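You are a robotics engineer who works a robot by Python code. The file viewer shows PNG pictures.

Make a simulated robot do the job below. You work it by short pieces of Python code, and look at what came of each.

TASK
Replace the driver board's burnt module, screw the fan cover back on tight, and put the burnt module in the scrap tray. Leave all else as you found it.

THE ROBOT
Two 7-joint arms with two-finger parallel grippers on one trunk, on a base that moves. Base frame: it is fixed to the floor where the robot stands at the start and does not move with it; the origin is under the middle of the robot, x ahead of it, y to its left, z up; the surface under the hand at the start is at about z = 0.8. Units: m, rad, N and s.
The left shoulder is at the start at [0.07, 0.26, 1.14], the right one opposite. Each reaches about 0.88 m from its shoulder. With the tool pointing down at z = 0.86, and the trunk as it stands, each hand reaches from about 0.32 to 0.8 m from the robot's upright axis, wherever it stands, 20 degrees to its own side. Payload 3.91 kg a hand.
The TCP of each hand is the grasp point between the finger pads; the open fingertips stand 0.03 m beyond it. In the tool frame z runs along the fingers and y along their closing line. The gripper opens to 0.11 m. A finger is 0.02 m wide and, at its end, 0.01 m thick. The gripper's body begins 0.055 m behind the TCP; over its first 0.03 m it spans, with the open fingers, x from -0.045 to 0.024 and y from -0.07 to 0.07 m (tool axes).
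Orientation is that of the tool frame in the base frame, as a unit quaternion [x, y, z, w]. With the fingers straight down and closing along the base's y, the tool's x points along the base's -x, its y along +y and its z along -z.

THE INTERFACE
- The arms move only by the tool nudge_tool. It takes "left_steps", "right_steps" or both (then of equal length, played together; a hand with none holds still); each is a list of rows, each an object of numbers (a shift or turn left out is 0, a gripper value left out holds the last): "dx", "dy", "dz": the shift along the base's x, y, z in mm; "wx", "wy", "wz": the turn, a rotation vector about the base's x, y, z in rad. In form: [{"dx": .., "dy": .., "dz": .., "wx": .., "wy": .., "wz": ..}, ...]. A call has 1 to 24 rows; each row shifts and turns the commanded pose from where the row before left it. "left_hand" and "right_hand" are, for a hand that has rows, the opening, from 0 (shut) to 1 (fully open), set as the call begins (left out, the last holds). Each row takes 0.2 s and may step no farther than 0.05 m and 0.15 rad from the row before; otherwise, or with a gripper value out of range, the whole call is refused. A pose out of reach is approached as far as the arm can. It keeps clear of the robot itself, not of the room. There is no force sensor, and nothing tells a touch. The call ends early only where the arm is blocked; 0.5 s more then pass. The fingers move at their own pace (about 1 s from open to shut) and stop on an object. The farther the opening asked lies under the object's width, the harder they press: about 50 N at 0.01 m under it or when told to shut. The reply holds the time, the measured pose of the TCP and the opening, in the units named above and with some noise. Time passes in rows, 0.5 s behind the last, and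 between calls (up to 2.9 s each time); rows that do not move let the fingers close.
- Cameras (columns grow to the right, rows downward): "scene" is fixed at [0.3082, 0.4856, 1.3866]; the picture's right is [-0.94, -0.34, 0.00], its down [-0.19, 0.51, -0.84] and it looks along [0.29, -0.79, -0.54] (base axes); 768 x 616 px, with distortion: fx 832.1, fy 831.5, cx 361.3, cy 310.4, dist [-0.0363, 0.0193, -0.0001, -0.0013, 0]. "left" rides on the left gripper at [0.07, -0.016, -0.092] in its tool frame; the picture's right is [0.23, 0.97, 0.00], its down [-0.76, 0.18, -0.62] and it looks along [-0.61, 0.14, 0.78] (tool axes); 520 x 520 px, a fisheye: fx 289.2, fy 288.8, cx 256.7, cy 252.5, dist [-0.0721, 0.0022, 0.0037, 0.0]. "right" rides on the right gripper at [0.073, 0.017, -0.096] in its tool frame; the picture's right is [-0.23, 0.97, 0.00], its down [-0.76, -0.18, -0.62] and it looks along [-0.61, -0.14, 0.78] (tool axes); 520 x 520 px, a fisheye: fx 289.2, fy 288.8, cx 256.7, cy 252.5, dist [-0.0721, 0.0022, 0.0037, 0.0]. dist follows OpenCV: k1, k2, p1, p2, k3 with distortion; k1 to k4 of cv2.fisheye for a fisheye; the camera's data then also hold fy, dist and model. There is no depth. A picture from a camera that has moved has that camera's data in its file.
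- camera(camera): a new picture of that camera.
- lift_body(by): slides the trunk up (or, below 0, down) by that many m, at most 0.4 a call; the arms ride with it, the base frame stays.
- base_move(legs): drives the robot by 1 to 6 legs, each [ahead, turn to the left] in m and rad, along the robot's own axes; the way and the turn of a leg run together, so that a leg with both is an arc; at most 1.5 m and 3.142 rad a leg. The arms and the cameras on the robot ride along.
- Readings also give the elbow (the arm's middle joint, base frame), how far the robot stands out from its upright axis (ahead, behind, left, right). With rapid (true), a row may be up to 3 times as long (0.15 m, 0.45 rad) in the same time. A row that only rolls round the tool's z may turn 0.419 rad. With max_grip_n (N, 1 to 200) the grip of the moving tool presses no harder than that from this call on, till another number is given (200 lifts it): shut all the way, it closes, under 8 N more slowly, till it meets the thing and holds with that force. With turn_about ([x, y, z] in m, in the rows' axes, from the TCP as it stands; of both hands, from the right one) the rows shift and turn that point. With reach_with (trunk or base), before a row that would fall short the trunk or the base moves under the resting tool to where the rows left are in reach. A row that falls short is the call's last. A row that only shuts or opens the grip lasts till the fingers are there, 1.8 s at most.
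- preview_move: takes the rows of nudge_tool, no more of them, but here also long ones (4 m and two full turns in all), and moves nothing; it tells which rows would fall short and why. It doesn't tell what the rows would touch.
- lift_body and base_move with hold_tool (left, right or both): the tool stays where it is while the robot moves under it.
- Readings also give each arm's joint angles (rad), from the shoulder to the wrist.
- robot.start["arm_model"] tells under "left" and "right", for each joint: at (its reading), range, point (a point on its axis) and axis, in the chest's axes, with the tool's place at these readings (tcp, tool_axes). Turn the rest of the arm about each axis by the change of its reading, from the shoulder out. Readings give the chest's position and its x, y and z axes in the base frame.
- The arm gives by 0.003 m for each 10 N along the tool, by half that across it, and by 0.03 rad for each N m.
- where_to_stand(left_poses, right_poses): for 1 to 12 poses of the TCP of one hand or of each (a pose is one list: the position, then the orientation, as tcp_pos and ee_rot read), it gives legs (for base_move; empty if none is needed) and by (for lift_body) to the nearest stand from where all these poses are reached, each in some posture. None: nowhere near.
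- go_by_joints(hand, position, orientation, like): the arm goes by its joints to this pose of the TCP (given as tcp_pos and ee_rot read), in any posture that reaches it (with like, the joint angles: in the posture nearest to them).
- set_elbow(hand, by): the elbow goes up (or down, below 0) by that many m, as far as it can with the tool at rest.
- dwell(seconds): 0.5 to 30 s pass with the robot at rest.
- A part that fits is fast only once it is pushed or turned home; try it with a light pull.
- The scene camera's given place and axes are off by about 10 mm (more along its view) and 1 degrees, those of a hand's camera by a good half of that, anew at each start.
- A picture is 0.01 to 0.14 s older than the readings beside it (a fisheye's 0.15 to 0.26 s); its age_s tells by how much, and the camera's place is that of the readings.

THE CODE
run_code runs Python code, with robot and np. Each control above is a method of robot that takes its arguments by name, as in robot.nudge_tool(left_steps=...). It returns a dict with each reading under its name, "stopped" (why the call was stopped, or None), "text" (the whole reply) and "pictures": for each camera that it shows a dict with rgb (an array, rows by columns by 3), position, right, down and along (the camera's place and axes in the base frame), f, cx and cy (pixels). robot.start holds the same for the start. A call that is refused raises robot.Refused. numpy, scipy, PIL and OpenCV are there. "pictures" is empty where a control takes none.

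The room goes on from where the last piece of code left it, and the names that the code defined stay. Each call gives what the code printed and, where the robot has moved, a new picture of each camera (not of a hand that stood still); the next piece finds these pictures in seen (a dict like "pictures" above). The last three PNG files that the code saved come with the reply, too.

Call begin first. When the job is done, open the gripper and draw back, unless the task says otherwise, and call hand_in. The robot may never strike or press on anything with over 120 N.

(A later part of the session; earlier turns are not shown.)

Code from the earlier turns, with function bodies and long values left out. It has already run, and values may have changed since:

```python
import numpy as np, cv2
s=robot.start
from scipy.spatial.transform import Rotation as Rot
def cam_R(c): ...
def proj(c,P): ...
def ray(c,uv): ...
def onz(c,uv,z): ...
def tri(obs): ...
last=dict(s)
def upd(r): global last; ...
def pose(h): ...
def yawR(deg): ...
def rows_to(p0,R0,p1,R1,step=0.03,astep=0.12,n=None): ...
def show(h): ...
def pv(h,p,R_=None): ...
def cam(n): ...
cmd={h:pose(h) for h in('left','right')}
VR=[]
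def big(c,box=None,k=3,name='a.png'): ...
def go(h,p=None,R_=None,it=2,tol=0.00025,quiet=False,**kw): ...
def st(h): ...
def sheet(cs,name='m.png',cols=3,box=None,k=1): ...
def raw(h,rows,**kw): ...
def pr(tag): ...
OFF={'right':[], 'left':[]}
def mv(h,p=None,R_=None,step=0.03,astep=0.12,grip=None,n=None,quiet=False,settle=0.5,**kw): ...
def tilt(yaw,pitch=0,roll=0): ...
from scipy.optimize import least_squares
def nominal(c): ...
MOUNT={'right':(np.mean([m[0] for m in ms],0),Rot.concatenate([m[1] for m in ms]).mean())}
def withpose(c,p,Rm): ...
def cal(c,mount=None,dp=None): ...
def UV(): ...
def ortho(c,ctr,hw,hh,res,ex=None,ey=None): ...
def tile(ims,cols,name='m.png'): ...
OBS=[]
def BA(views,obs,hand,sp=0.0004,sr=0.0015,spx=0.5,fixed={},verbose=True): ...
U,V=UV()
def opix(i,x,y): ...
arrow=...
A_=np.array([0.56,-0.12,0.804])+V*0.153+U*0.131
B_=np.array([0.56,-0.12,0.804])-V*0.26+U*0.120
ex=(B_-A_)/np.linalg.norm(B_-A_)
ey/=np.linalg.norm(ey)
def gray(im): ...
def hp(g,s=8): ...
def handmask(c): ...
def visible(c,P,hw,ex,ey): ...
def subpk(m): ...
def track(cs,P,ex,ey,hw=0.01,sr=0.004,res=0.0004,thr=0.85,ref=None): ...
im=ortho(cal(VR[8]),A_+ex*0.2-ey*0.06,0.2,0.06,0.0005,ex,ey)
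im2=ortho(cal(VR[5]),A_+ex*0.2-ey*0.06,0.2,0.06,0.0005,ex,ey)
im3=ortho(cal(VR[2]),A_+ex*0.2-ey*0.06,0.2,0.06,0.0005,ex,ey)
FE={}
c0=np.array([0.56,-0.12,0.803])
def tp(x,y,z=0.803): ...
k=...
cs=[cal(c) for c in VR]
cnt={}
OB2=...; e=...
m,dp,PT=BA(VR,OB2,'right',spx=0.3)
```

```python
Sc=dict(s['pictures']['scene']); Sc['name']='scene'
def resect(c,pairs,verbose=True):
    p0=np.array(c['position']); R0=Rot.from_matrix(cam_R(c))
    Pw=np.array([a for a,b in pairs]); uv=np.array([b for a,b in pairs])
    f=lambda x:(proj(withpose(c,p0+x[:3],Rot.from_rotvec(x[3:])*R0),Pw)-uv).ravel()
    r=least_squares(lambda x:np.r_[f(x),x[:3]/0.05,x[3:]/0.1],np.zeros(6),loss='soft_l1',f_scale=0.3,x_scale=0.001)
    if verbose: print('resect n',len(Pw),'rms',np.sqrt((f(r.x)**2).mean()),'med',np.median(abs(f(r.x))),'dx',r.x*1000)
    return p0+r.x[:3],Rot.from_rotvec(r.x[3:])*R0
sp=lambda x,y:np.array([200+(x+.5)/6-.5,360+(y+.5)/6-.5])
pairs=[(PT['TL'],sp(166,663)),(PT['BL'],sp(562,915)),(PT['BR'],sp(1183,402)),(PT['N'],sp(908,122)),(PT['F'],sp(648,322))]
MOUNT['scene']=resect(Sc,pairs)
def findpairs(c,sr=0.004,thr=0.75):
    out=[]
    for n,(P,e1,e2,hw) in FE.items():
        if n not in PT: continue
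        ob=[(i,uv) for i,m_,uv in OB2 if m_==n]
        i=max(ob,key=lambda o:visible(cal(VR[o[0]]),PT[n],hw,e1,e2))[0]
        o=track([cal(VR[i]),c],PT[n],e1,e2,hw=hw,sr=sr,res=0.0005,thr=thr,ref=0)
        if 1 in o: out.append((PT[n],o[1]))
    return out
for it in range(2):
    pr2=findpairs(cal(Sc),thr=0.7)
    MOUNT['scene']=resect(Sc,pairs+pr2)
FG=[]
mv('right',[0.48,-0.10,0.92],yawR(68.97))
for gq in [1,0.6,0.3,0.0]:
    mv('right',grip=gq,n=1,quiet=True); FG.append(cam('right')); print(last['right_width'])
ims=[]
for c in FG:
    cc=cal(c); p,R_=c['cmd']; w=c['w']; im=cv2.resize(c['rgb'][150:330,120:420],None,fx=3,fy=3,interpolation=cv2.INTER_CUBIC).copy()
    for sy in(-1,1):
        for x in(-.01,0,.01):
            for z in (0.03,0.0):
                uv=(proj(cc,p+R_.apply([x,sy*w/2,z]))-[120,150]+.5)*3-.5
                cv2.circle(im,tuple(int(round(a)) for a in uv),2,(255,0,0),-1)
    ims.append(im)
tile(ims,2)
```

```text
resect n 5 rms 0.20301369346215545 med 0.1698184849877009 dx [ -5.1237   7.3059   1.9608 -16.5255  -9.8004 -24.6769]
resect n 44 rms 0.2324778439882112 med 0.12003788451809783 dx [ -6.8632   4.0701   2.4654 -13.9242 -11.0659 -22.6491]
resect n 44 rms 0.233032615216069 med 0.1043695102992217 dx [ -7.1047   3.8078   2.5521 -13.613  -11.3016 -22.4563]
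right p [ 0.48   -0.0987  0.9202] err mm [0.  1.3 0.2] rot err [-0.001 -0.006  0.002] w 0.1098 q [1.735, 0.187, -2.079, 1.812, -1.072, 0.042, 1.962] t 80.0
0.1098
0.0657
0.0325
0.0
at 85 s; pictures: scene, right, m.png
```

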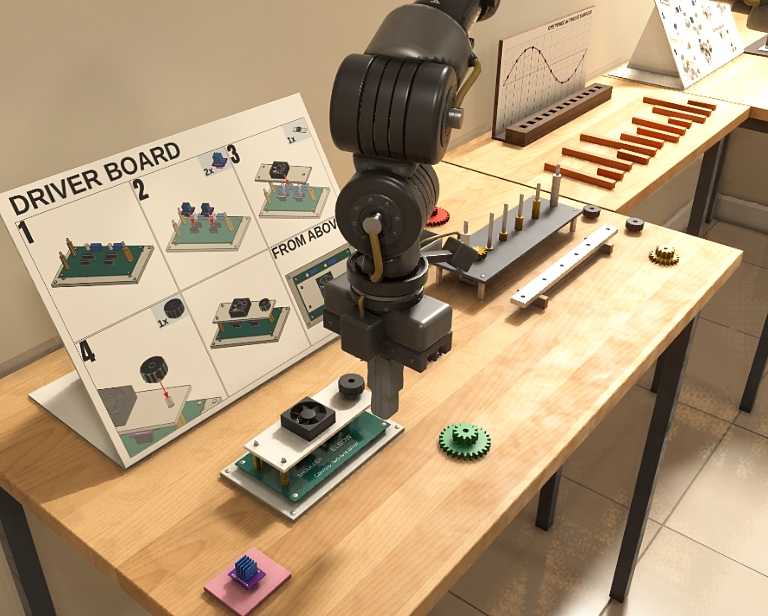

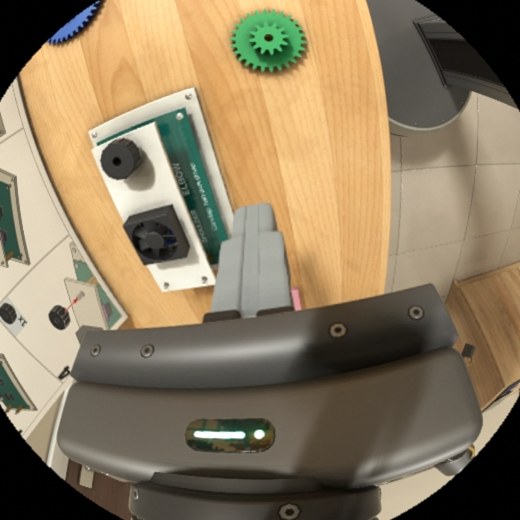

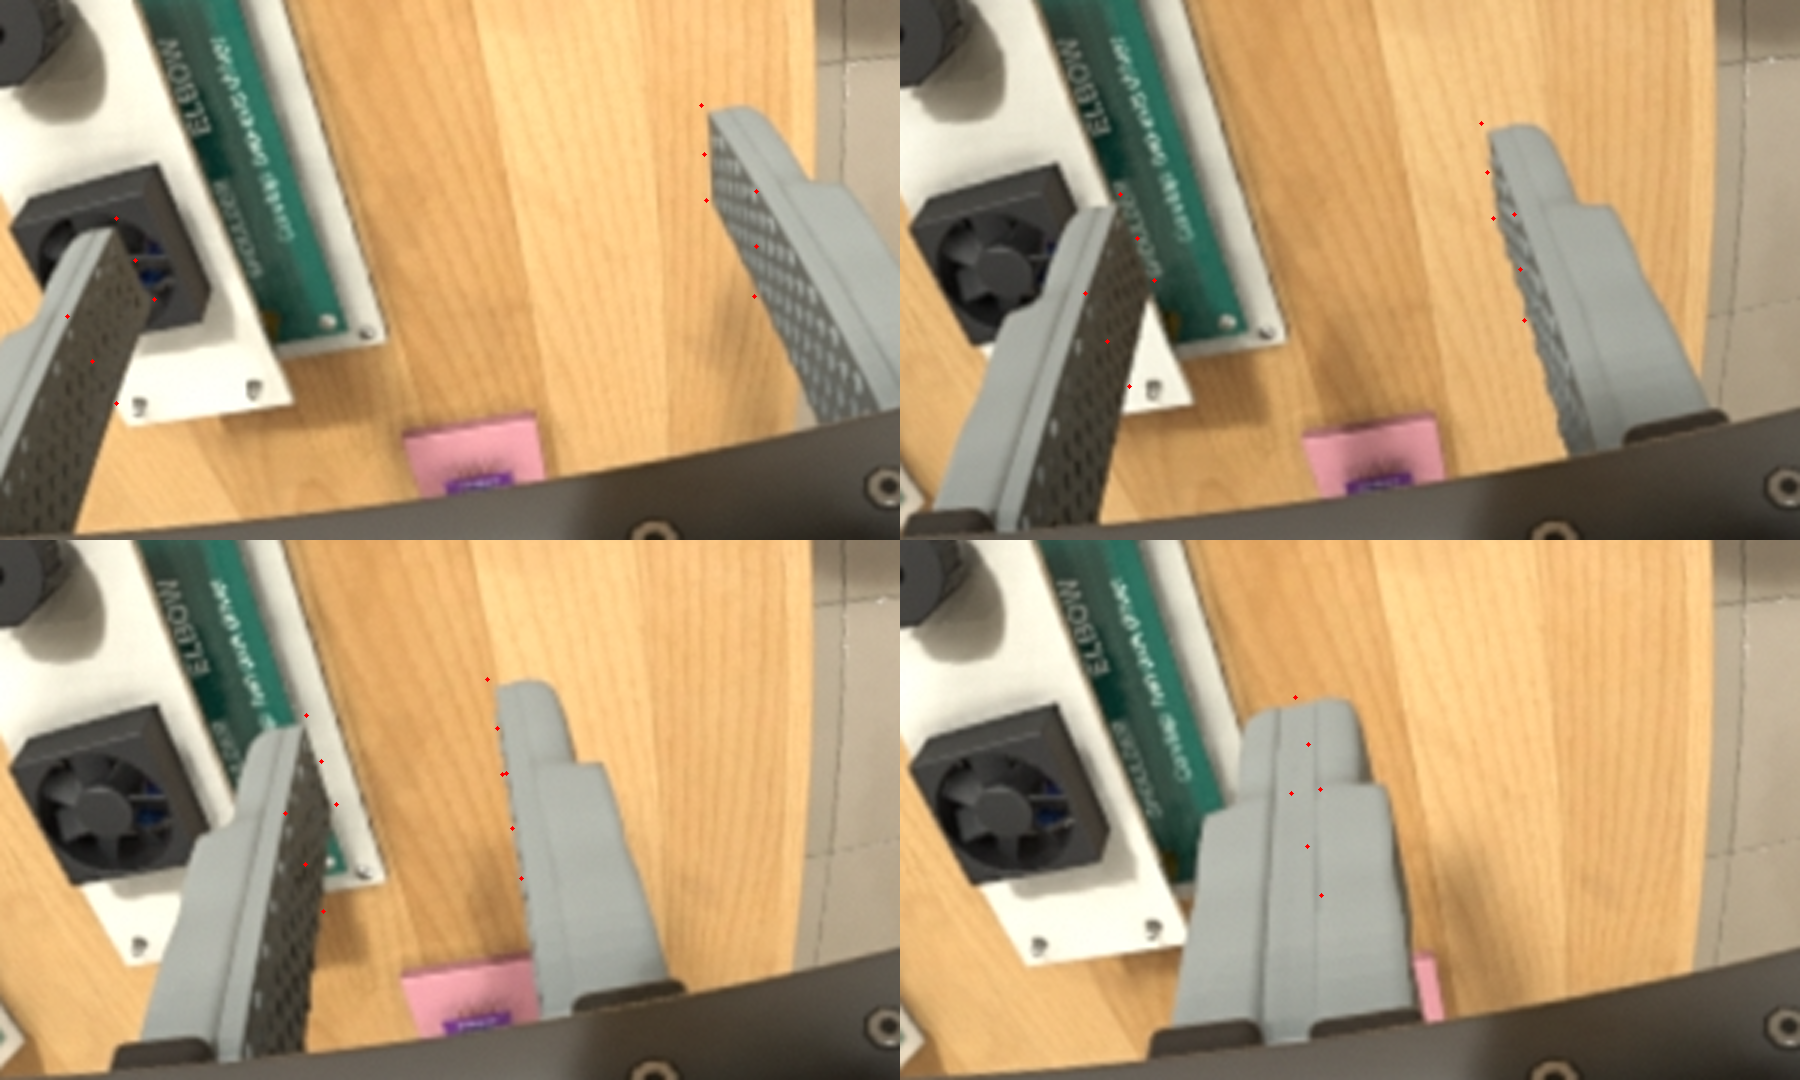

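```python
def crop(c,P,half=30,k=8,marks=(),lines=()):
    uv=proj(c,P); x0,y0=int(round(uv[0]))-half,int(round(uv[1]))-half
    pad=np.pad(c['rgb'],((200,200),(200,200),(0,0)))
    im=cv2.resize(pad[y0+200:y0+200+2*half,x0+200:x0+200+2*half],None,fx=k,fy=k,interpolation=cv2.INTER_CUBIC).copy()
    f=lambda Q:(proj(c,np.array(Q))-[x0,y0]+.5)*k-.5
    for Q in marks:
        cv2.circle(im,tuple(int(round(a)) for a in f(Q)),2,(255,0,0),-1)
    for Ln in lines:
        cv2.polylines(im,[np.round(f(Ln)*16).astype(np.int32)],False,(0,255,255),1,cv2.LINE_AA,4)
    crop.off=(x0,y0,k)
    return im
def circ(P,r,n=40): a=np.linspace(0,2*np.pi,n); return np.array(P)+r*np.c_[np.cos(a),np.sin(a),0*a]
def rect(P,hu,hv): return np.array([np.array(P)+a*hu*U+b*hv*V for a,b in[(1,1),(1,-1),(-1,-1),(-1,1),(1,1)]])
S1=cal(cam('scene')); p,R_=cmd['right']
tip=np.array([p+R_.apply([x,y,0.03]) for x,y in[(.01,.01),(.01,-.01),(-.01,-.01),(-.01,.01),(.01,.01)]])
N=PT['N']; F=PT['F']
ims=[crop(S1,p+[0,0,-0.025],lines=[tip])]
for c in [cal(Sc),cal(VR[11]),cal(VR[9]),cal(VR[6]),cal(VR[1])]:
    ims.append(crop(c,N-[0,0,0.007],half=30,lines=[circ(N,0.013),circ(N-[0,0,0.012],0.013)]))
tile(ims,3)
ims=[ortho(cal(c),[0.565,-0.115,0.8455],0.085,0.04,0.00025) for c in [VR[2],VR[4],VR[6],VR[9],VR[1],Sc]]
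tile(ims,2,'a.png')
```

```text
at 85 s; pictures: m.png, a.png
```

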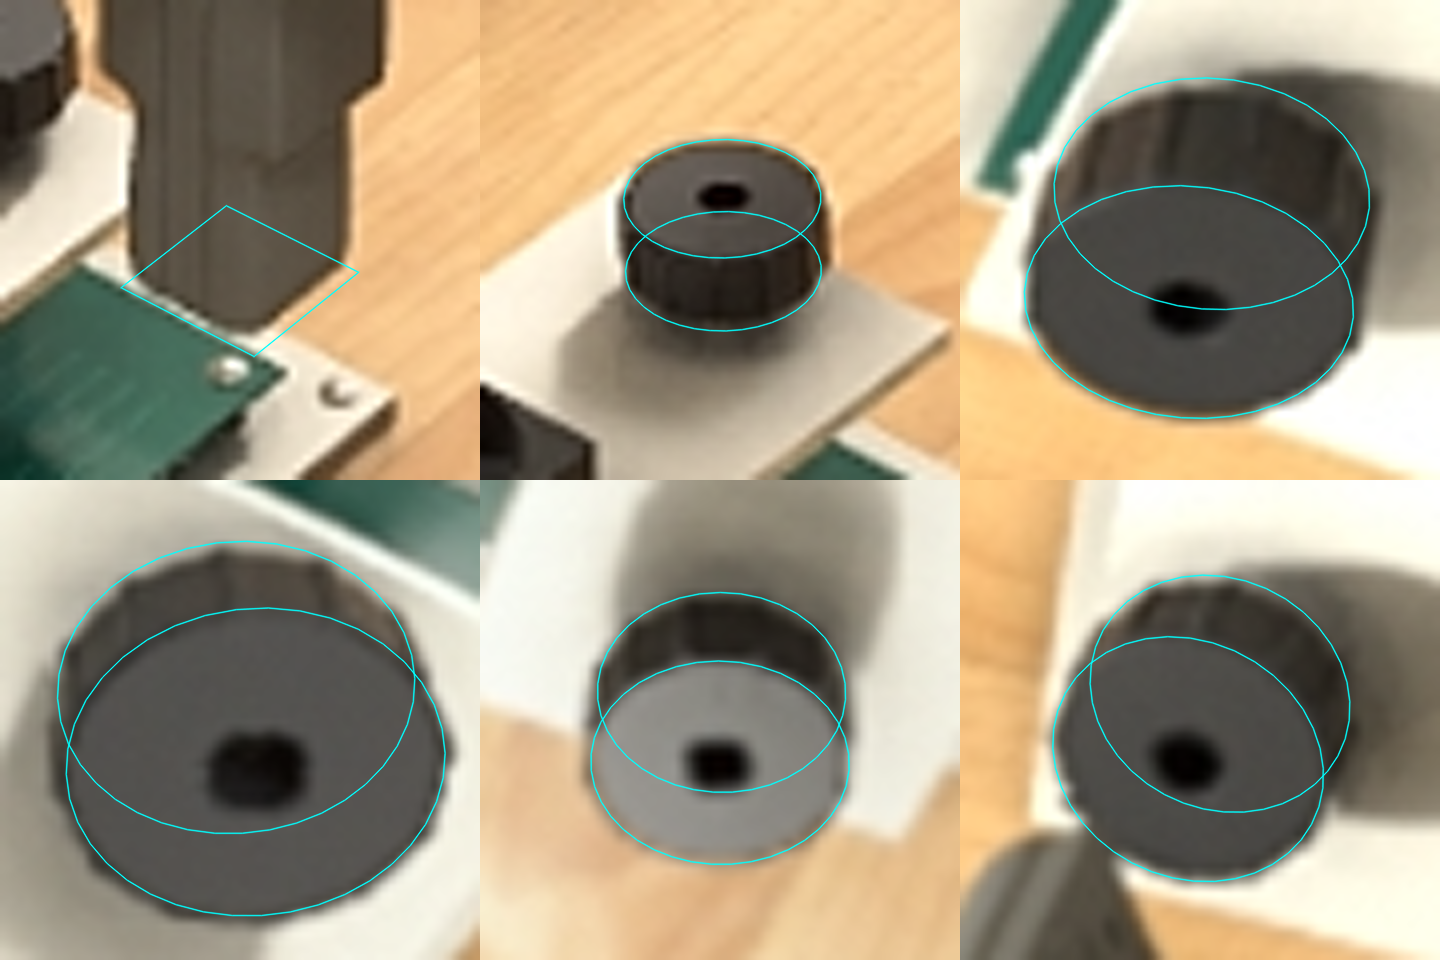

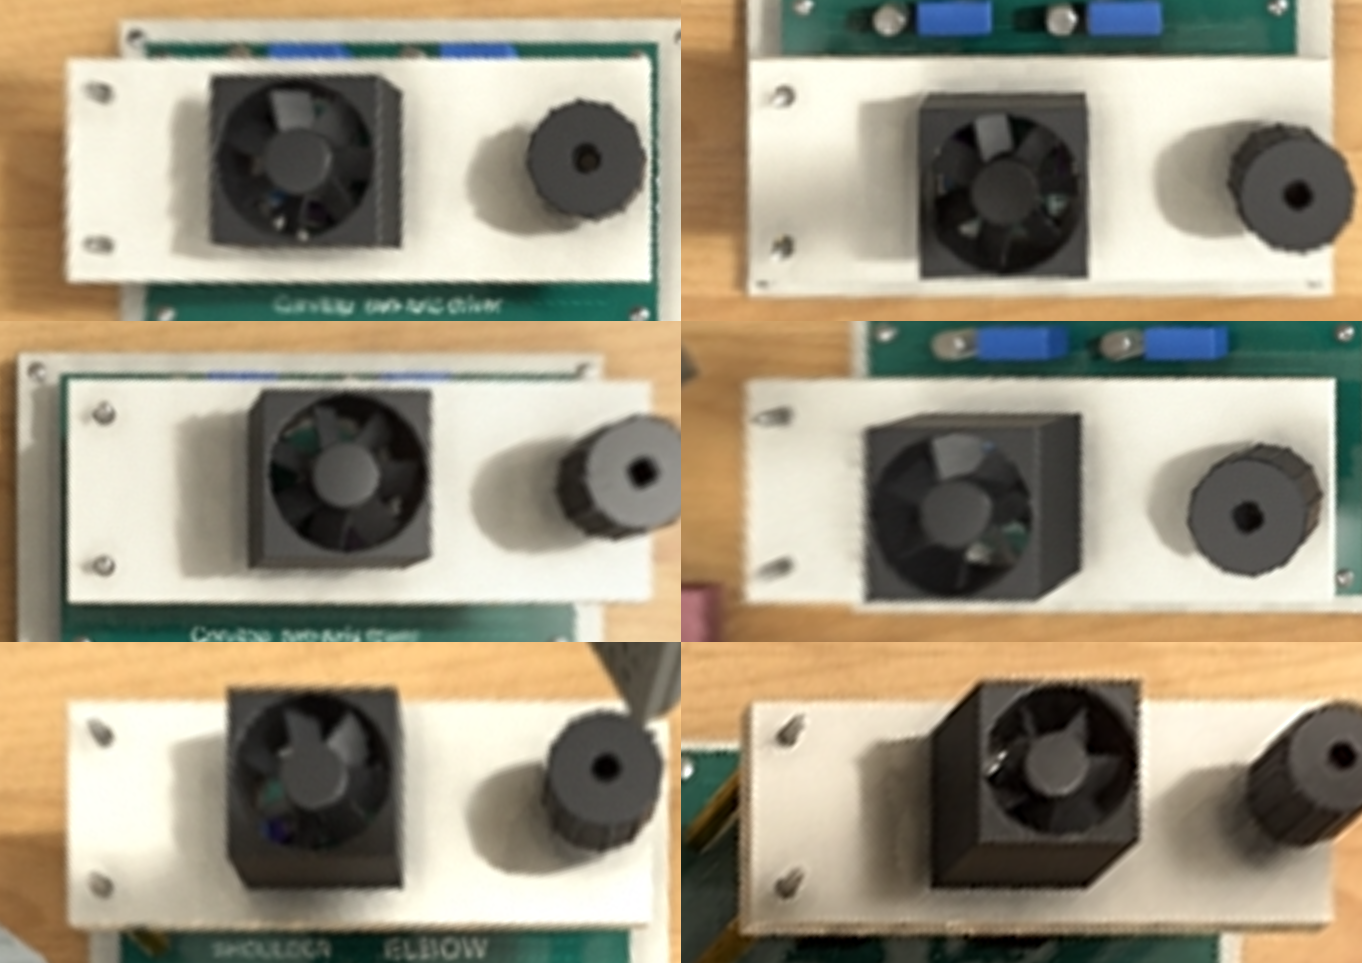

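```python
def localize(c,verbose=True):
    """true tool pose from known patches; stores dp in c"""
    c['dp']=np.zeros(6)
    prs=findpairs(cal(c),sr=0.003,thr=0.8)
    if len(prs)<5:
        print('localize: only',len(prs)); return cal(c)
    Pw=np.array([a for a,b in prs]); uv=np.array([b for a,b in prs])
    f=lambda x:(proj(cal(c,dp=x),Pw)-uv).ravel()/0.2
    r=least_squares(lambda x:np.r_[f(x),x[:3]/0.001,x[3:]/0.004],np.zeros(6),loss='soft_l1',x_scale=0.001)
    c['dp']=r.x
    if verbose: print('localize n',len(prs),'med px',round(np.median(abs(f(r.x)))*0.2,2),'dp',np.round(r.x*1000,1))
    return cal(c)
def toolpose(c):
    p,R_=c['cmd']; d=c.get('dp',np.zeros(6)); return p+d[:3],Rot.from_rotvec(d[3:])*R_
NXY=N[:2].copy()
mv('right',[*NXY,0.92],yawR(5),grip=0.045/0.11)
mv('right',[*NXY,0.897])
c=cam('right'); cc=localize(c); p,R_=toolpose(c)
tile([crop(cc,N,half=45,k=7,lines=[circ(N,0.013)],marks=[np.r_[p[:2],N[2]]]),crop(cal(cam('scene')),N,half=45,k=7)],2)
```

```text
right p [ 0.5398 -0.172   0.9195] err mm [-0.2  1.8 -0.5] rot err [-0.002  0.004  0.003] w 0.0449 q [1.684, 0.351, -1.997, 1.628, -1.182, 0.089, 2.749] t 87.6
right p [ 0.5386 -0.1736  0.8963] err mm [-1.4  0.2 -0.7] rot err [-0.002  0.004  0.005] w 0.0449 q [1.639, 0.346, -2.007, 1.6, -1.159, 0.056, 2.73] t 88.9
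localize n 17 med px 0.08 dp [-0.6  0.7 -1.  -3.2  1.4  3.1]
at 89 s; pictures: scene, right, m.png
```

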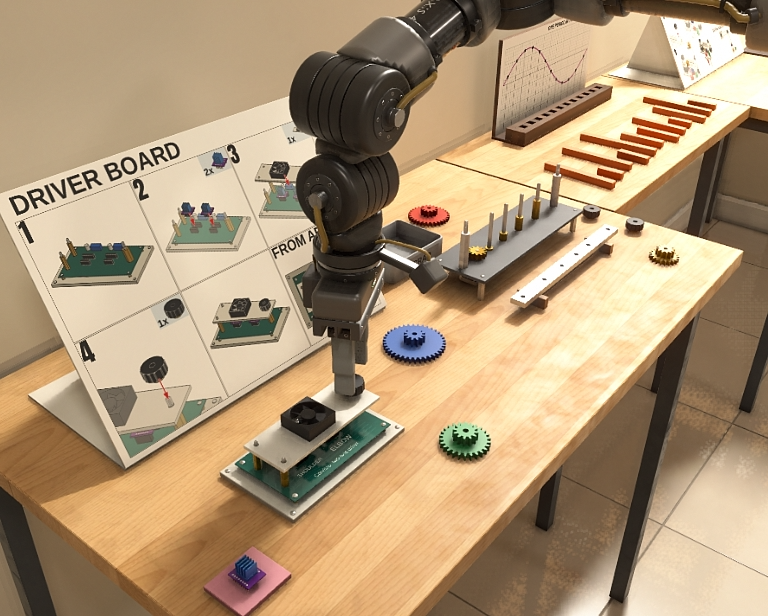

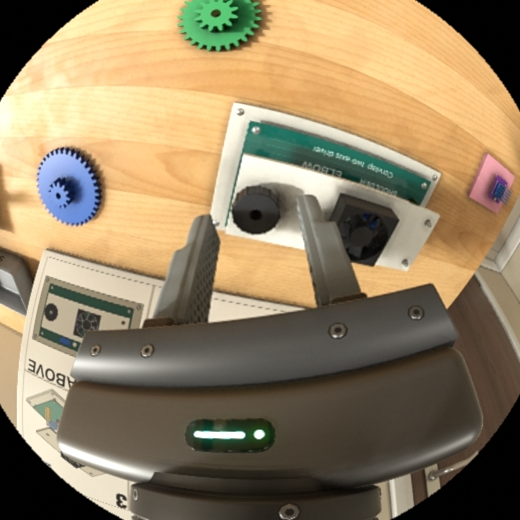

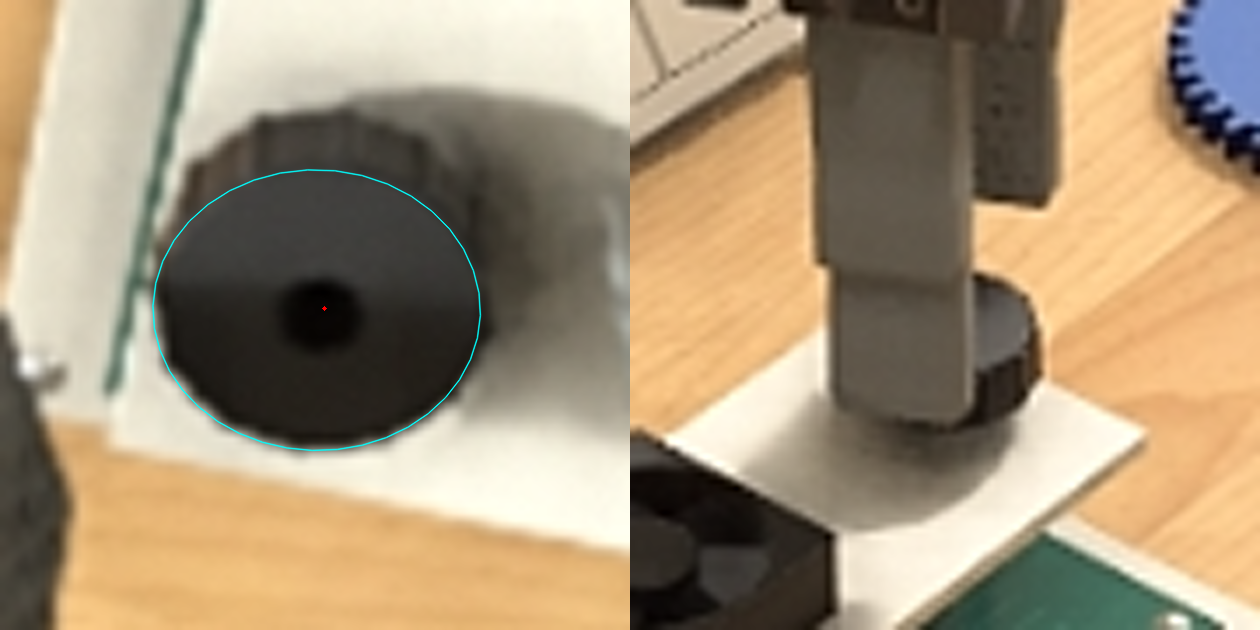

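```python
NC=NXY+np.array([0.0004,-0.0004])
mv('right',[*NC,0.8795],step=0.01)
S_pre=cam('scene')
mv('right',grip=0.0,n=1,max_grip_n=40)
c0_=cam('right'); localize(c0_)
yaw=5
def spin(h,deg,dz=0,astep=0.2,quiet=False,**kw):
    n=max(1,int(np.ceil(abs(np.radians(deg))/astep)))
    rows=[dict(wz=float(np.radians(deg)/n),dz=float(dz*1000/n))]*n
    for i in range(0,n,24):
        r=upd(robot.nudge_tool(**{h+'_steps':rows[i:i+24]},**kw))
        if r['stopped'] or 'out of reach' in r['text'] or 'short' in r['text']:
            print('STOPPED',r['stopped']); print(r['text']); cmd[h]=pose(h); raise RuntimeError('spin fell short')
    cmd[h]=(cmd[h][0]+[0,0,dz],Rot.from_euler('z',deg,degrees=True)*cmd[h][1])
    upd(robot.dwell(seconds=0.5))
    if not quiet: show(h)
spin('right',20,astep=0.1); spin('right',40,astep=0.15); yaw+=60
c=cam('right'); cc=localize(c); p,R_=toolpose(c)
tile([crop(cal(c0_),N,half=45,k=7,lines=[circ(N,0.013)]),crop(cc,N,half=45,k=7,lines=[circ(N,0.013)],marks=[np.r_[p[:2],N[2]]]),crop(cal(S_pre),N,half=45,k=7),crop(cal(cam('scene')),N,half=45,k=7)],2)
```

```text
right p [ 0.5393 -0.1737  0.8792] err mm [-1.1  0.5 -0.3] rot err [-0.     0.002  0.007] w 0.0449 q [1.606, 0.339, -2.016, 1.573, -1.14, 0.035, 2.71] t 90.3
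right p [ 0.5397 -0.1741  0.879 ] err mm [-0.7  0.1 -0.5] rot err [-0.002  0.004  0.005] w 0.0256 q [1.606, 0.339, -2.016, 1.569, -1.141, 0.037, 2.71] t 91.9
localize n 16 med px 0.09 dp [-0.4  0.6 -0.6 -4.1  0.   2.2]
right p [ 0.5396 -0.174   0.8791] err mm [-0.8  0.2 -0.4] rot err [-0.004  0.001  0.003] w 0.0256 q [1.656, 0.323, -2.086, 1.592, -1.086, 0.072, 2.396] t 93.7
right p [ 0.5394 -0.1738  0.8791] err mm [-1.   0.4 -0.4] rot err [-0.006 -0.002  0.006] w 0.0256 q [1.719, 0.295, -2.19, 1.62, -0.993, 0.113, 1.744] t 95.6
localize n 14 med px 0.08 dp [-0.1  1.1 -0.2 -8.2 -0.6  2.4]
at 96 s; pictures: scene, right, m.png
```

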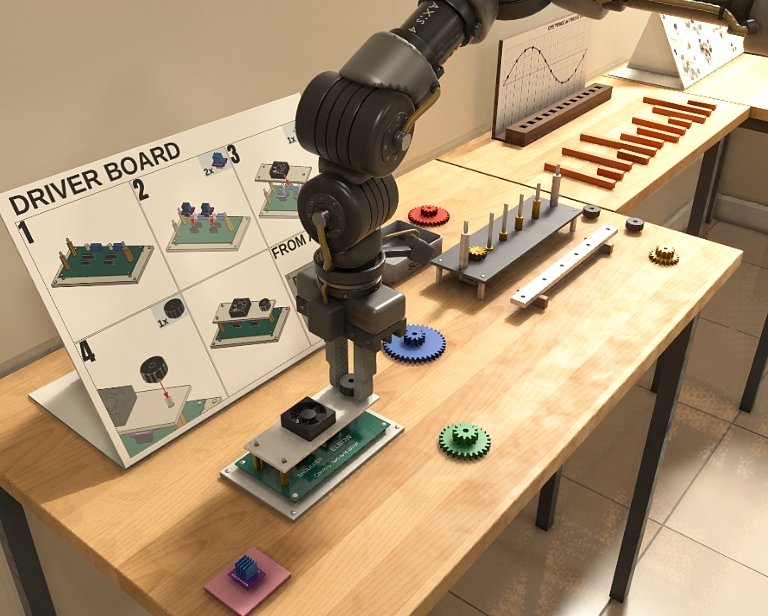

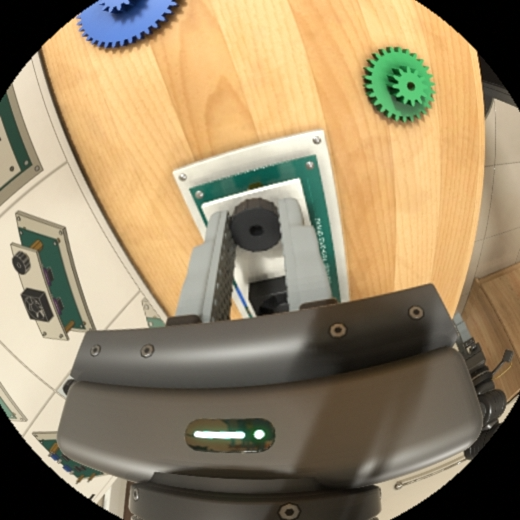

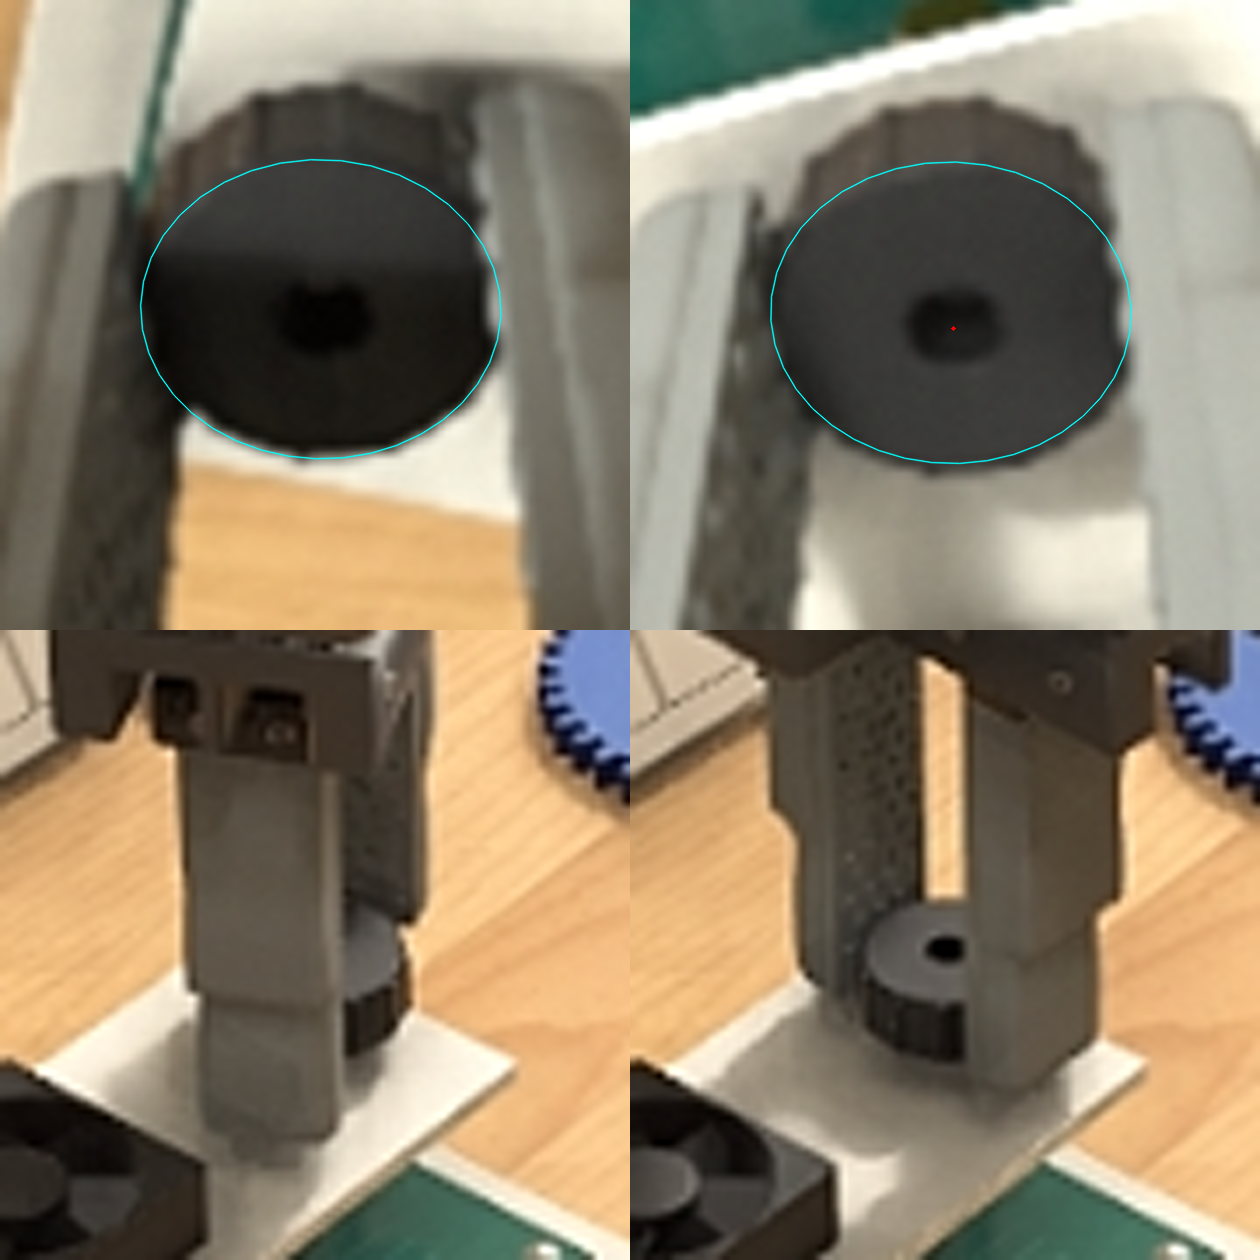

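```python
def hole(c,P,hw=0.0065,res=0.0002):
    g_=cv2.GaussianBlur(gray(ortho(c,P,hw,hw,res)),(0,0),1.5); n=g_.shape[0]
    yy,xx=np.mgrid[:n,:n]; cx=cy=(n-1)/2
    for i in range(5):
        rr=np.hypot(xx-cx,yy-cy)*res
        bg=np.median(g_[(rr>0.0042)&(rr<0.0055)]); lo=np.percentile(g_[rr<0.003],10)
        w=np.clip((bg-g_)/(bg-lo+1e-6)-0.35,0,0.3)*(rr<0.0045)
        cx=(w*xx).sum()/w.sum(); cy=(w*yy).sum()/w.sum()
    return proj(c,P-V*(cx*res-hw)-U*(cy*res-hw))
def nutz(c,z0=0.862):
    P=np.r_[NXY,z0]; uv=hole(c,P); r=ray(c,uv)[0]
    t=((NXY-c['position'][:2])@r[:2])/(r[:2]@r[:2]); Q=c['position']+t*r
    return round(Q[2],4),np.round((Q[:2]-NXY)*1000,1)
print('start',nutz(cal(Sc)),nutz(cal(c0_)),'now',nutz(cal(cam('scene'))),nutz(cc))
NL=[]
for k in range(4):
    spin('right',60,dz=0.0004); yaw+=60
    c=cam('right'); cc=localize(c); Sx=cam('scene'); NL.append((c,Sx))
    print(yaw,'hand',nutz(cc),'scene',nutz(cal(Sx)))
tile([crop(cal(c),N,half=40,k=5,lines=[circ(N,0.013)]) for c,_ in NL]+[crop(cal(c),N,half=40,k=5,lines=[circ(N,0.013)]) for _,c in NL],4)
```

```text
start (np.float64(0.8615), array([-0.2, -0.1])) (np.float64(0.8621), array([0. , 0.1])) now (np.float64(0.8617), array([0.1, 0. ])) (np.float64(0.8622), array([-0.1,  0.1]))
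right p [ 0.5401 -0.1747  0.8789] err mm [-0.3 -0.5 -1. ] rot err [-0.    -0.004  0.001] w 0.0256 q [1.751, 0.284, -2.236, 1.637, -0.949, 0.129, 0.724] t 97.7
localize n 20 med px 0.07 dp [-0.4  1.  -0.5 -1.8 -3.9  0.5]
125 hand (np.float64(0.8623), array([-0.3, -0.1])) scene (np.float64(0.8616), array([-0.5, -0.2]))
right p [ 0.5401 -0.175   0.8791] err mm [-0.3 -0.8 -1.2] rot err [-0.    -0.     0.001] w 0.0255 q [1.738, 0.288, -2.218, 1.627, -0.967, 0.131, -0.333] t 99.9
localize n 10 med px 0.15 dp [-0.6  0.8 -0.7 -1.2  2.  -1.8]
185 hand (np.float64(0.8624), array([0., 0.])) scene (np.float64(0.8583), array([1.5, 0.6]))
right p [ 0.5403 -0.1751  0.8793] err mm [-0.1 -0.9 -1.4] rot err [-0.006  0.001 -0.   ] w 0.0255 q [1.742, 0.281, -2.234, 1.625, -0.955, 0.134, -1.375] t 101.9
localize n 18 med px 0.11 dp [-0.8  1.1 -1.  -7.5  1.9 -2.4]
245 hand (np.float64(0.8623), array([-0.3,  0.2])) scene (np.float64(0.8622), array([0.1, 0. ]))
right p [ 0.5409 -0.1737  0.8784] err mm [ 0.5  0.5 -2.7] rot err [-0.003  0.004  0.004] w 0.0255 q [1.737, 0.288, -2.22, 1.623, -0.965, 0.131, -2.433] t 104.0
localize n 9 med px 0.09 dp [-0.5  0.4 -1.2 -0.6  3.8  0.3]
305 hand (np.float64(0.8616), array([-0.9, -0.3])) scene (np.float64(0.862), array([-0.6, -0.2]))
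at 104 s; pictures: scene, right, m.png
```

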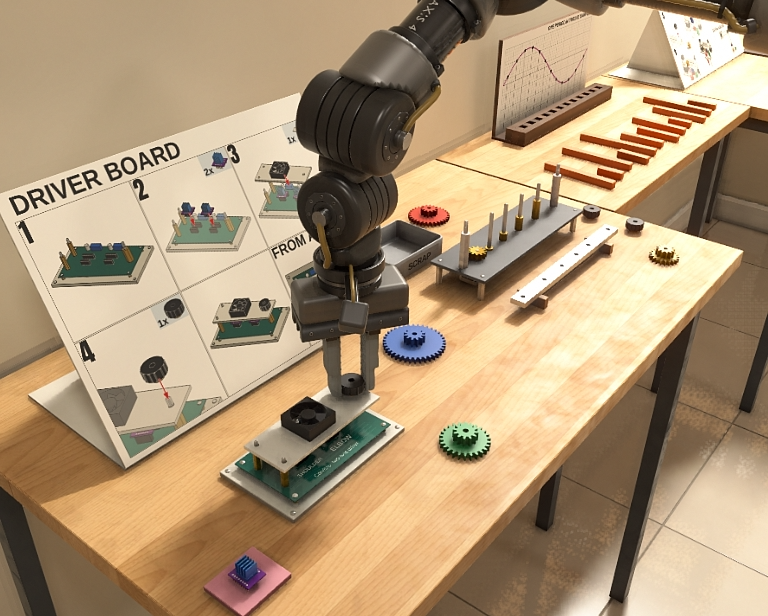

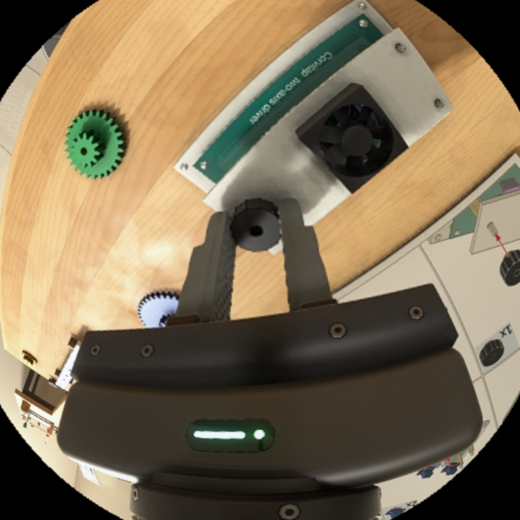

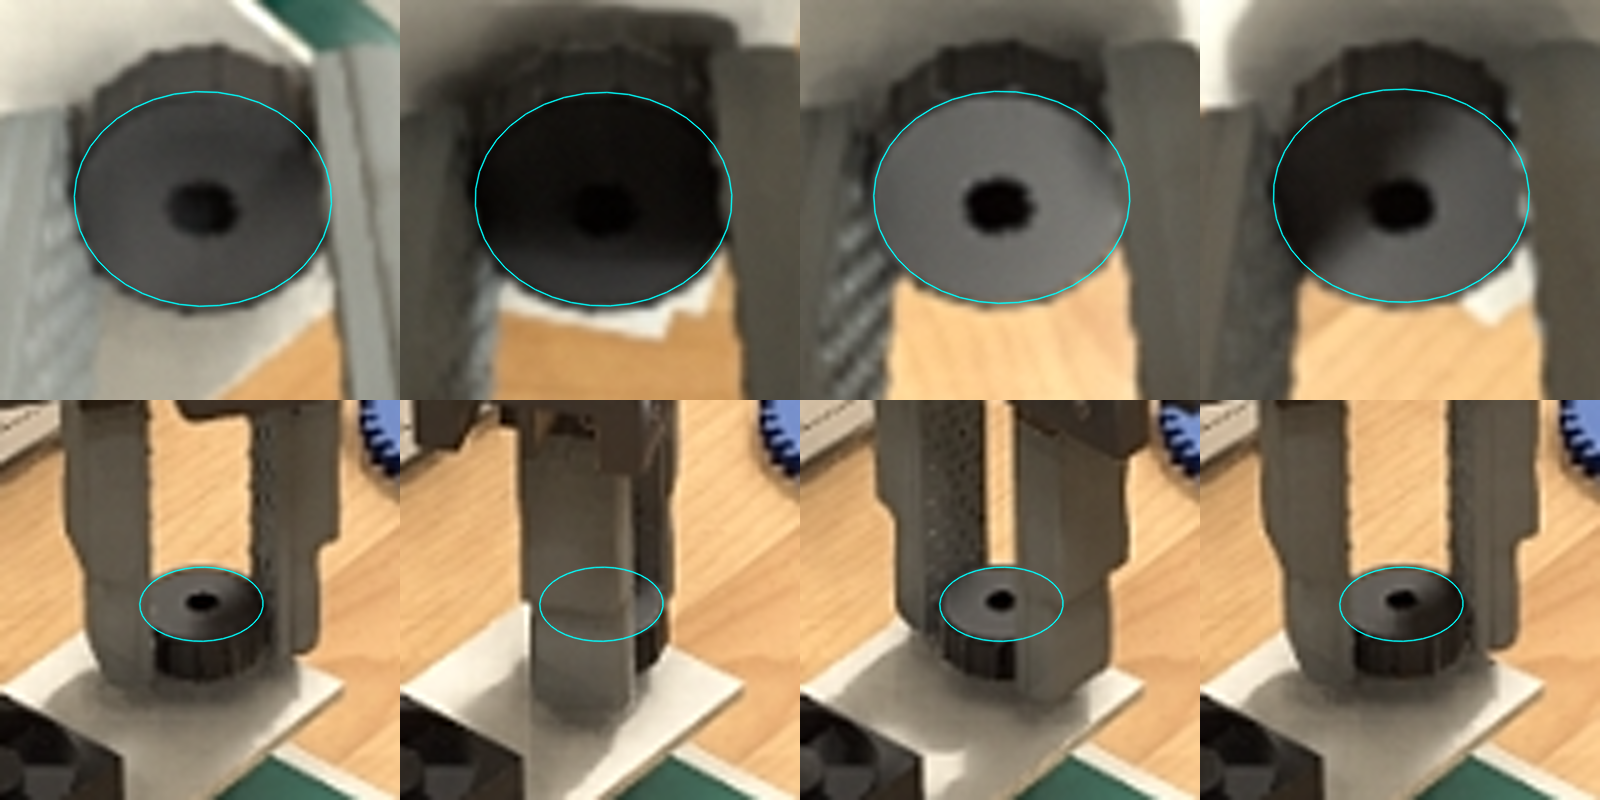

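```python
def pulltest(d=0.002):
    z0=cmd['right'][0][2]
    a=nutz(cal(cam('scene')),nz)[0]
    mv('right',cmd['right'][0]+[0,0,d],quiet=True)
    b=nutz(cal(cam('scene')),nz+0.001)[0]
    print('pull: nut z',a,'->',b)
    return a,b
nz=0.862
a,b=pulltest()
```

```text
pull: nut z 0.862 -> 0.862
at 105 s; pictures: scene
```

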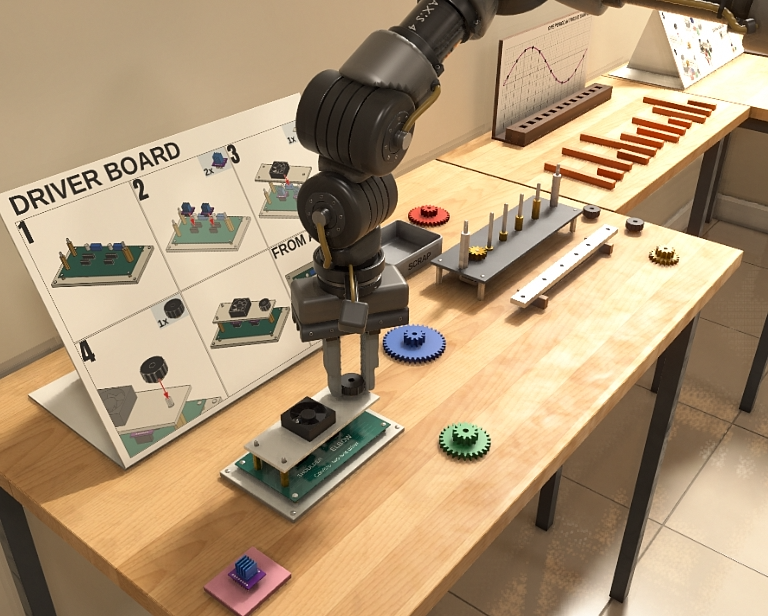

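```python
total=300
def stroke_off(zg):
    global total,nz
    mv('right',[*NC,zg],quiet=True,settle=0)
    mv('right',grip=0.042/0.11,n=1,quiet=True,settle=0)
    spin('right',-300,astep=0.35,quiet=True)
    c=cam('right'); cc=localize(c); print('free nut',nutz(cc,nz))
    mv('right',grip=0.0,n=1,max_grip_n=40,quiet=True)
    print('w',last['right_width'])
    spin('right',120,dz=0.0010,astep=0.2,quiet=True); 
    print(total+120,nutz(cal(cam('scene')),nz))
    spin('right',180,dz=0.0010,astep=0.2); total+=300
    nz=nutz(cal(cam('scene')),nz+0.001)[0]
    print('total',total,'nz',nz)
    return pulltest(0.0015)
a,b=stroke_off(0.8803)
c=cam('right'); cc=localize(c)
tile([crop(cc,N,half=40,k=7,lines=[circ(N,0.013)]),crop(cal(cam('scene')),N,half=40,k=7,lines=[circ(N,0.013)])],2)
```

```text
localize n 16 med px 0.09 dp [-0.1  1.5  0.2 -4.8 -1.1  2.4]
free nut (np.float64(0.8627), array([0. , 0.3]))
w 0.0254
420 (np.float64(0.8624), array([-0.6, -0.2]))
right p [ 0.5396 -0.1739  0.8816] err mm [-0.8  0.3 -0.7] rot err [0.002 0.004 0.006] w 0.0251 q [1.747, 0.29, -2.227, 1.632, -0.955, 0.136, -2.429] t 119.0
total 600 nz 0.8629
pull: nut z 0.8629 -> 0.8629
localize n 6 med px 0.12 dp [-1.3  0.7 -2.5  2.1 -1.7  1.7]
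at 120 s; pictures: scene, m.png
```

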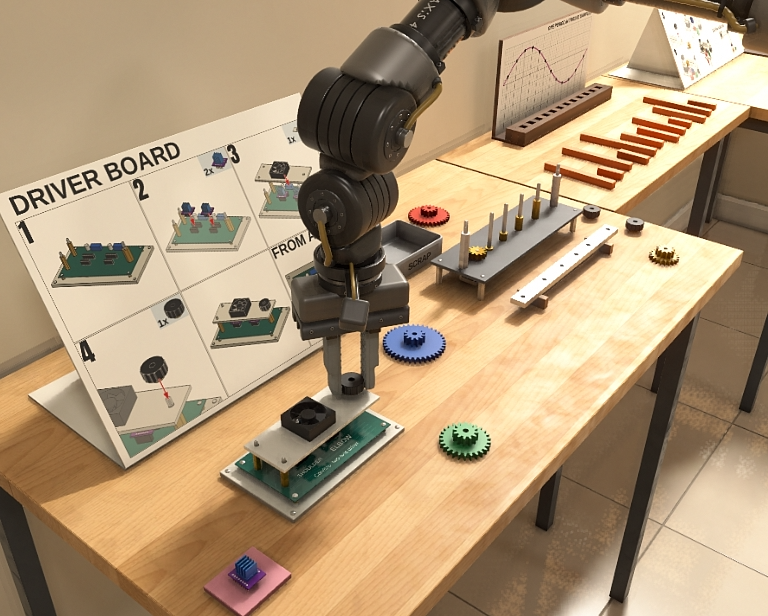

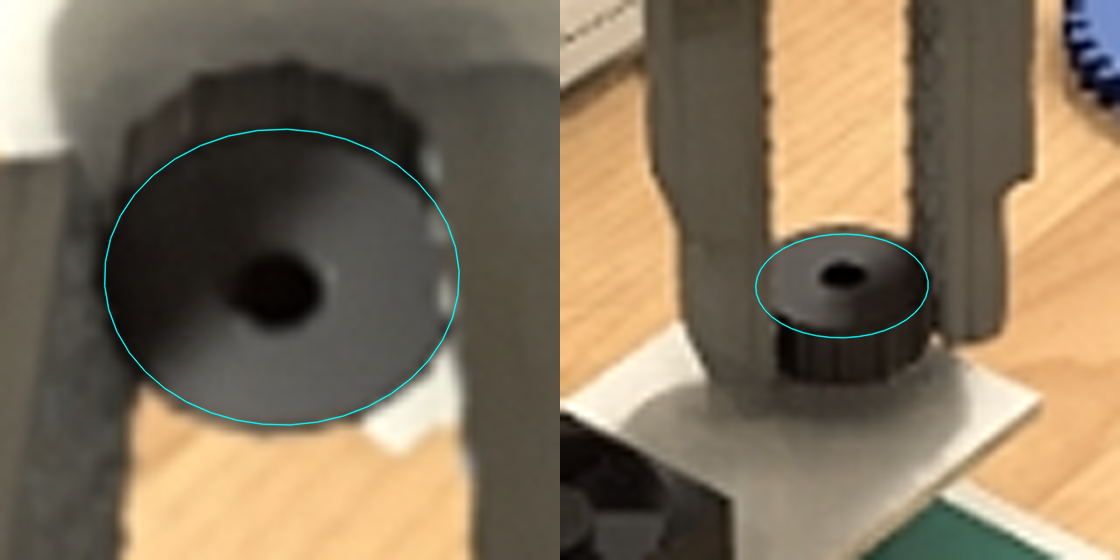

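```python
def stroke_off(zg):
    global total,nz
    mv('right',[*NC,zg],quiet=True,settle=0)
    mv('right',grip=0.042/0.11,n=1,quiet=True,settle=0)
    spin('right',-300,astep=0.35,quiet=True)
    c=cam('right'); cc=localize(c); print('free nut',nutz(cc,nz))
    mv('right',grip=0.0,n=1,max_grip_n=40,quiet=True)
    print('w',last['right_width'])
    spin('right',120,dz=0.0008,astep=0.2,quiet=True); 
    print(total+120,nutz(cal(cam('scene')),nz))
    spin('right',180,dz=0.0008,astep=0.2); total+=300
    nz=nutz(cal(cam('scene')),nz+0.001)[0]
    print('total',total,'nz',nz)
    return pulltest(0.0015)
for k in range(2):
    a,b=stroke_off(nz+0.0172)
    if b-a>0.0006: print('free'); break
c=cam('right'); cc=localize(c)
tile([crop(cc,N,half=40,k=7,lines=[circ(N,0.013)]),crop(cal(cam('scene')),N,half=40,k=7,lines=[circ(N,0.013)])],2)
```

```text
localize n 16 med px 0.13 dp [-0.2  1.2  1.2 -3.7  0.9 -0.4]
free nut (np.float64(0.8637), array([0. , 0.2]))
w 0.0252
720 (np.float64(0.8633), array([-0.5, -0.2]))
right p [ 0.54   -0.1745  0.8819] err mm [-0.4 -0.3  0.2] rot err [-0.004  0.002  0.004] w 0.0252 q [1.74, 0.284, -2.225, 1.625, -0.962, 0.133, -2.429] t 134.0
total 900 nz 0.8637
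pull: nut z 0.8637 -> 0.8637
localize n 16 med px 0.19 dp [-0.1  0.7  2.5 -6.3 -0.4  2.8]
free nut (np.float64(0.8645), array([0. , 0.2]))
w 0.025
1020 (np.float64(0.8641), array([-0.5, -0.2]))
right p [ 0.5405 -0.1752  0.8852] err mm [ 0.1 -1.   2.7] rot err [-0.004  0.002  0.004] w 0.025 q [1.74, 0.286, -2.224, 1.625, -0.963, 0.133, -2.433] t 149.1
total 1200 nz 0.8646
pull: nut z 0.8646 -> 0.8646
localize n 9 med px 0.09 dp [-0.6  0.3 -0.  -1.8  3.1  1. ]
at 150 s; pictures: scene, m.png
```

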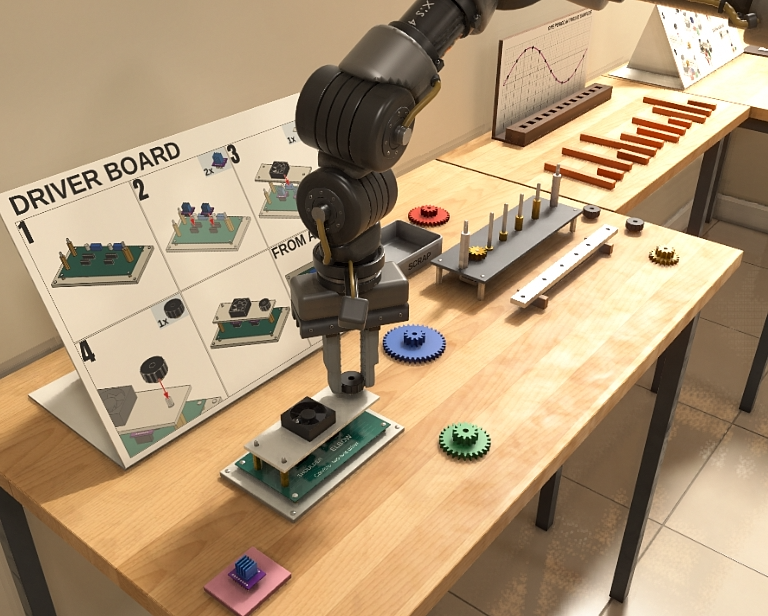

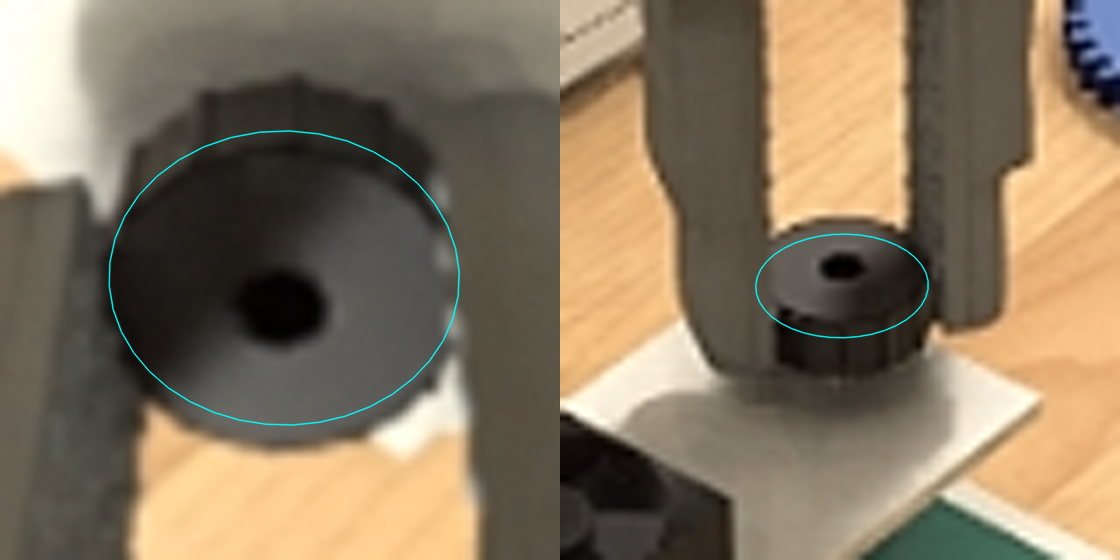

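```python
def mkrows(dp,w,n):
    cp=np.round(np.outer(np.arange(n+1)/n,np.array(dp)*1000),1); cw=np.round(np.outer(np.arange(n+1)/n,w),4)
    d=np.round(np.diff(cp,axis=0),1); ww=np.round(np.diff(cw,axis=0),4)
    return [dict(dx=float(a[0]),dy=float(a[1]),dz=float(a[2]),wx=float(b[0]),wy=float(b[1]),wz=float(b[2])) for a,b in zip(d,ww)]
def play(h,rows,grip=None,settle=0.5,quiet=False,**kw):
    for i in range(0,len(rows),24):
        ch=rows[i:i+24]; a={h+'_steps':ch}
        if grip is not None: a[h+'_hand']=float(grip)
        r=upd(robot.nudge_tool(**a,**kw))
        if r['stopped'] or 'out of reach' in r['text'] or 'short' in r['text']:
            print('STOPPED',r['stopped']); print(r['text']); cmd[h]=pose(h); raise RuntimeError('move fell short')
        p,R_=cmd[h]
        for q in ch:
            p=p+np.array([q.get(k,0) for k in('dx','dy','dz')])/1000; R_=Rot.from_rotvec([q.get(k,0) for k in('wx','wy','wz')])*R_
        cmd[h]=(p,R_)
    if settle: upd(robot.dwell(seconds=settle))
    pm,Rm=pose(h); OFF[h].append(np.r_[(pm-cmd[h][0])*1000,(Rm*cmd[h][1].inv()).as_rotvec()])
    if not quiet: show(h)
    return r
def mv(h,p=None,R_=None,step=0.03,astep=0.12,n=None,**kw):
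    p0,R0=cmd[h]
    p=p0 if p is None else np.array(p,float); R_=R0 if R_ is None else R_
    dp=p-p0; w=(R_*R0.inv()).as_rotvec()
    if n is None: n=max(1,int(np.ceil(max(np.linalg.norm(dp)/step,np.linalg.norm(w)/astep)-1e-9)))
    return play(h,mkrows(dp,w,n),**kw)
def spin(h,deg,dz=0,astep=0.2,**kw):
    n=max(1,int(np.ceil(abs(np.radians(deg))/astep)))
    return play(h,mkrows([0,0,dz],[0,0,np.radians(deg)],n),**kw)
def rebase(h,d):
    d=np.array(d,float); cmd[h]=(cmd[h][0]+d[:3],(Rot.from_rotvec(d[3:])*cmd[h][1]) if len(d)>3 else cmd[h][1])
rebase('right',[-0.0002,0.0009,0.0036])
NC=NXY.copy()
for k in range(2):
    a,b=stroke_off(nz+0.0172)
    if b-a>0.0006: print('free'); break
c=cam('right'); cc=localize(c)
tile([crop(cc,N,half=40,k=7,lines=[circ(N,0.013)]),crop(cal(cam('scene')),N,half=40,k=7,lines=[circ(N,0.013)])],2)
```

```text
localize n 14 med px 0.13 dp [-0.4  0.1 -0.5 -6.6 -2.6  1.8]
free nut (np.float64(0.8652), array([0. , 0.3]))
w 0.0251
1320 (np.float64(0.8649), array([-0.5, -0.2]))
right p [ 0.5397 -0.1744  0.8835] err mm [-0.3 -0.6  0.1] rot err [-0.002  0.001  0.006] w 0.0251 q [1.73, 0.284, -2.232, 1.62, -0.949, 0.126, -2.433] t 164.2
total 1500 nz 0.8663
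pull: nut z 0.8663 -> 0.867
free
localize n 10 med px 0.08 dp [-0.5  0.4 -0.6 -0.4  0.3 -0.2]
at 165 s; pictures: scene, m.png
```

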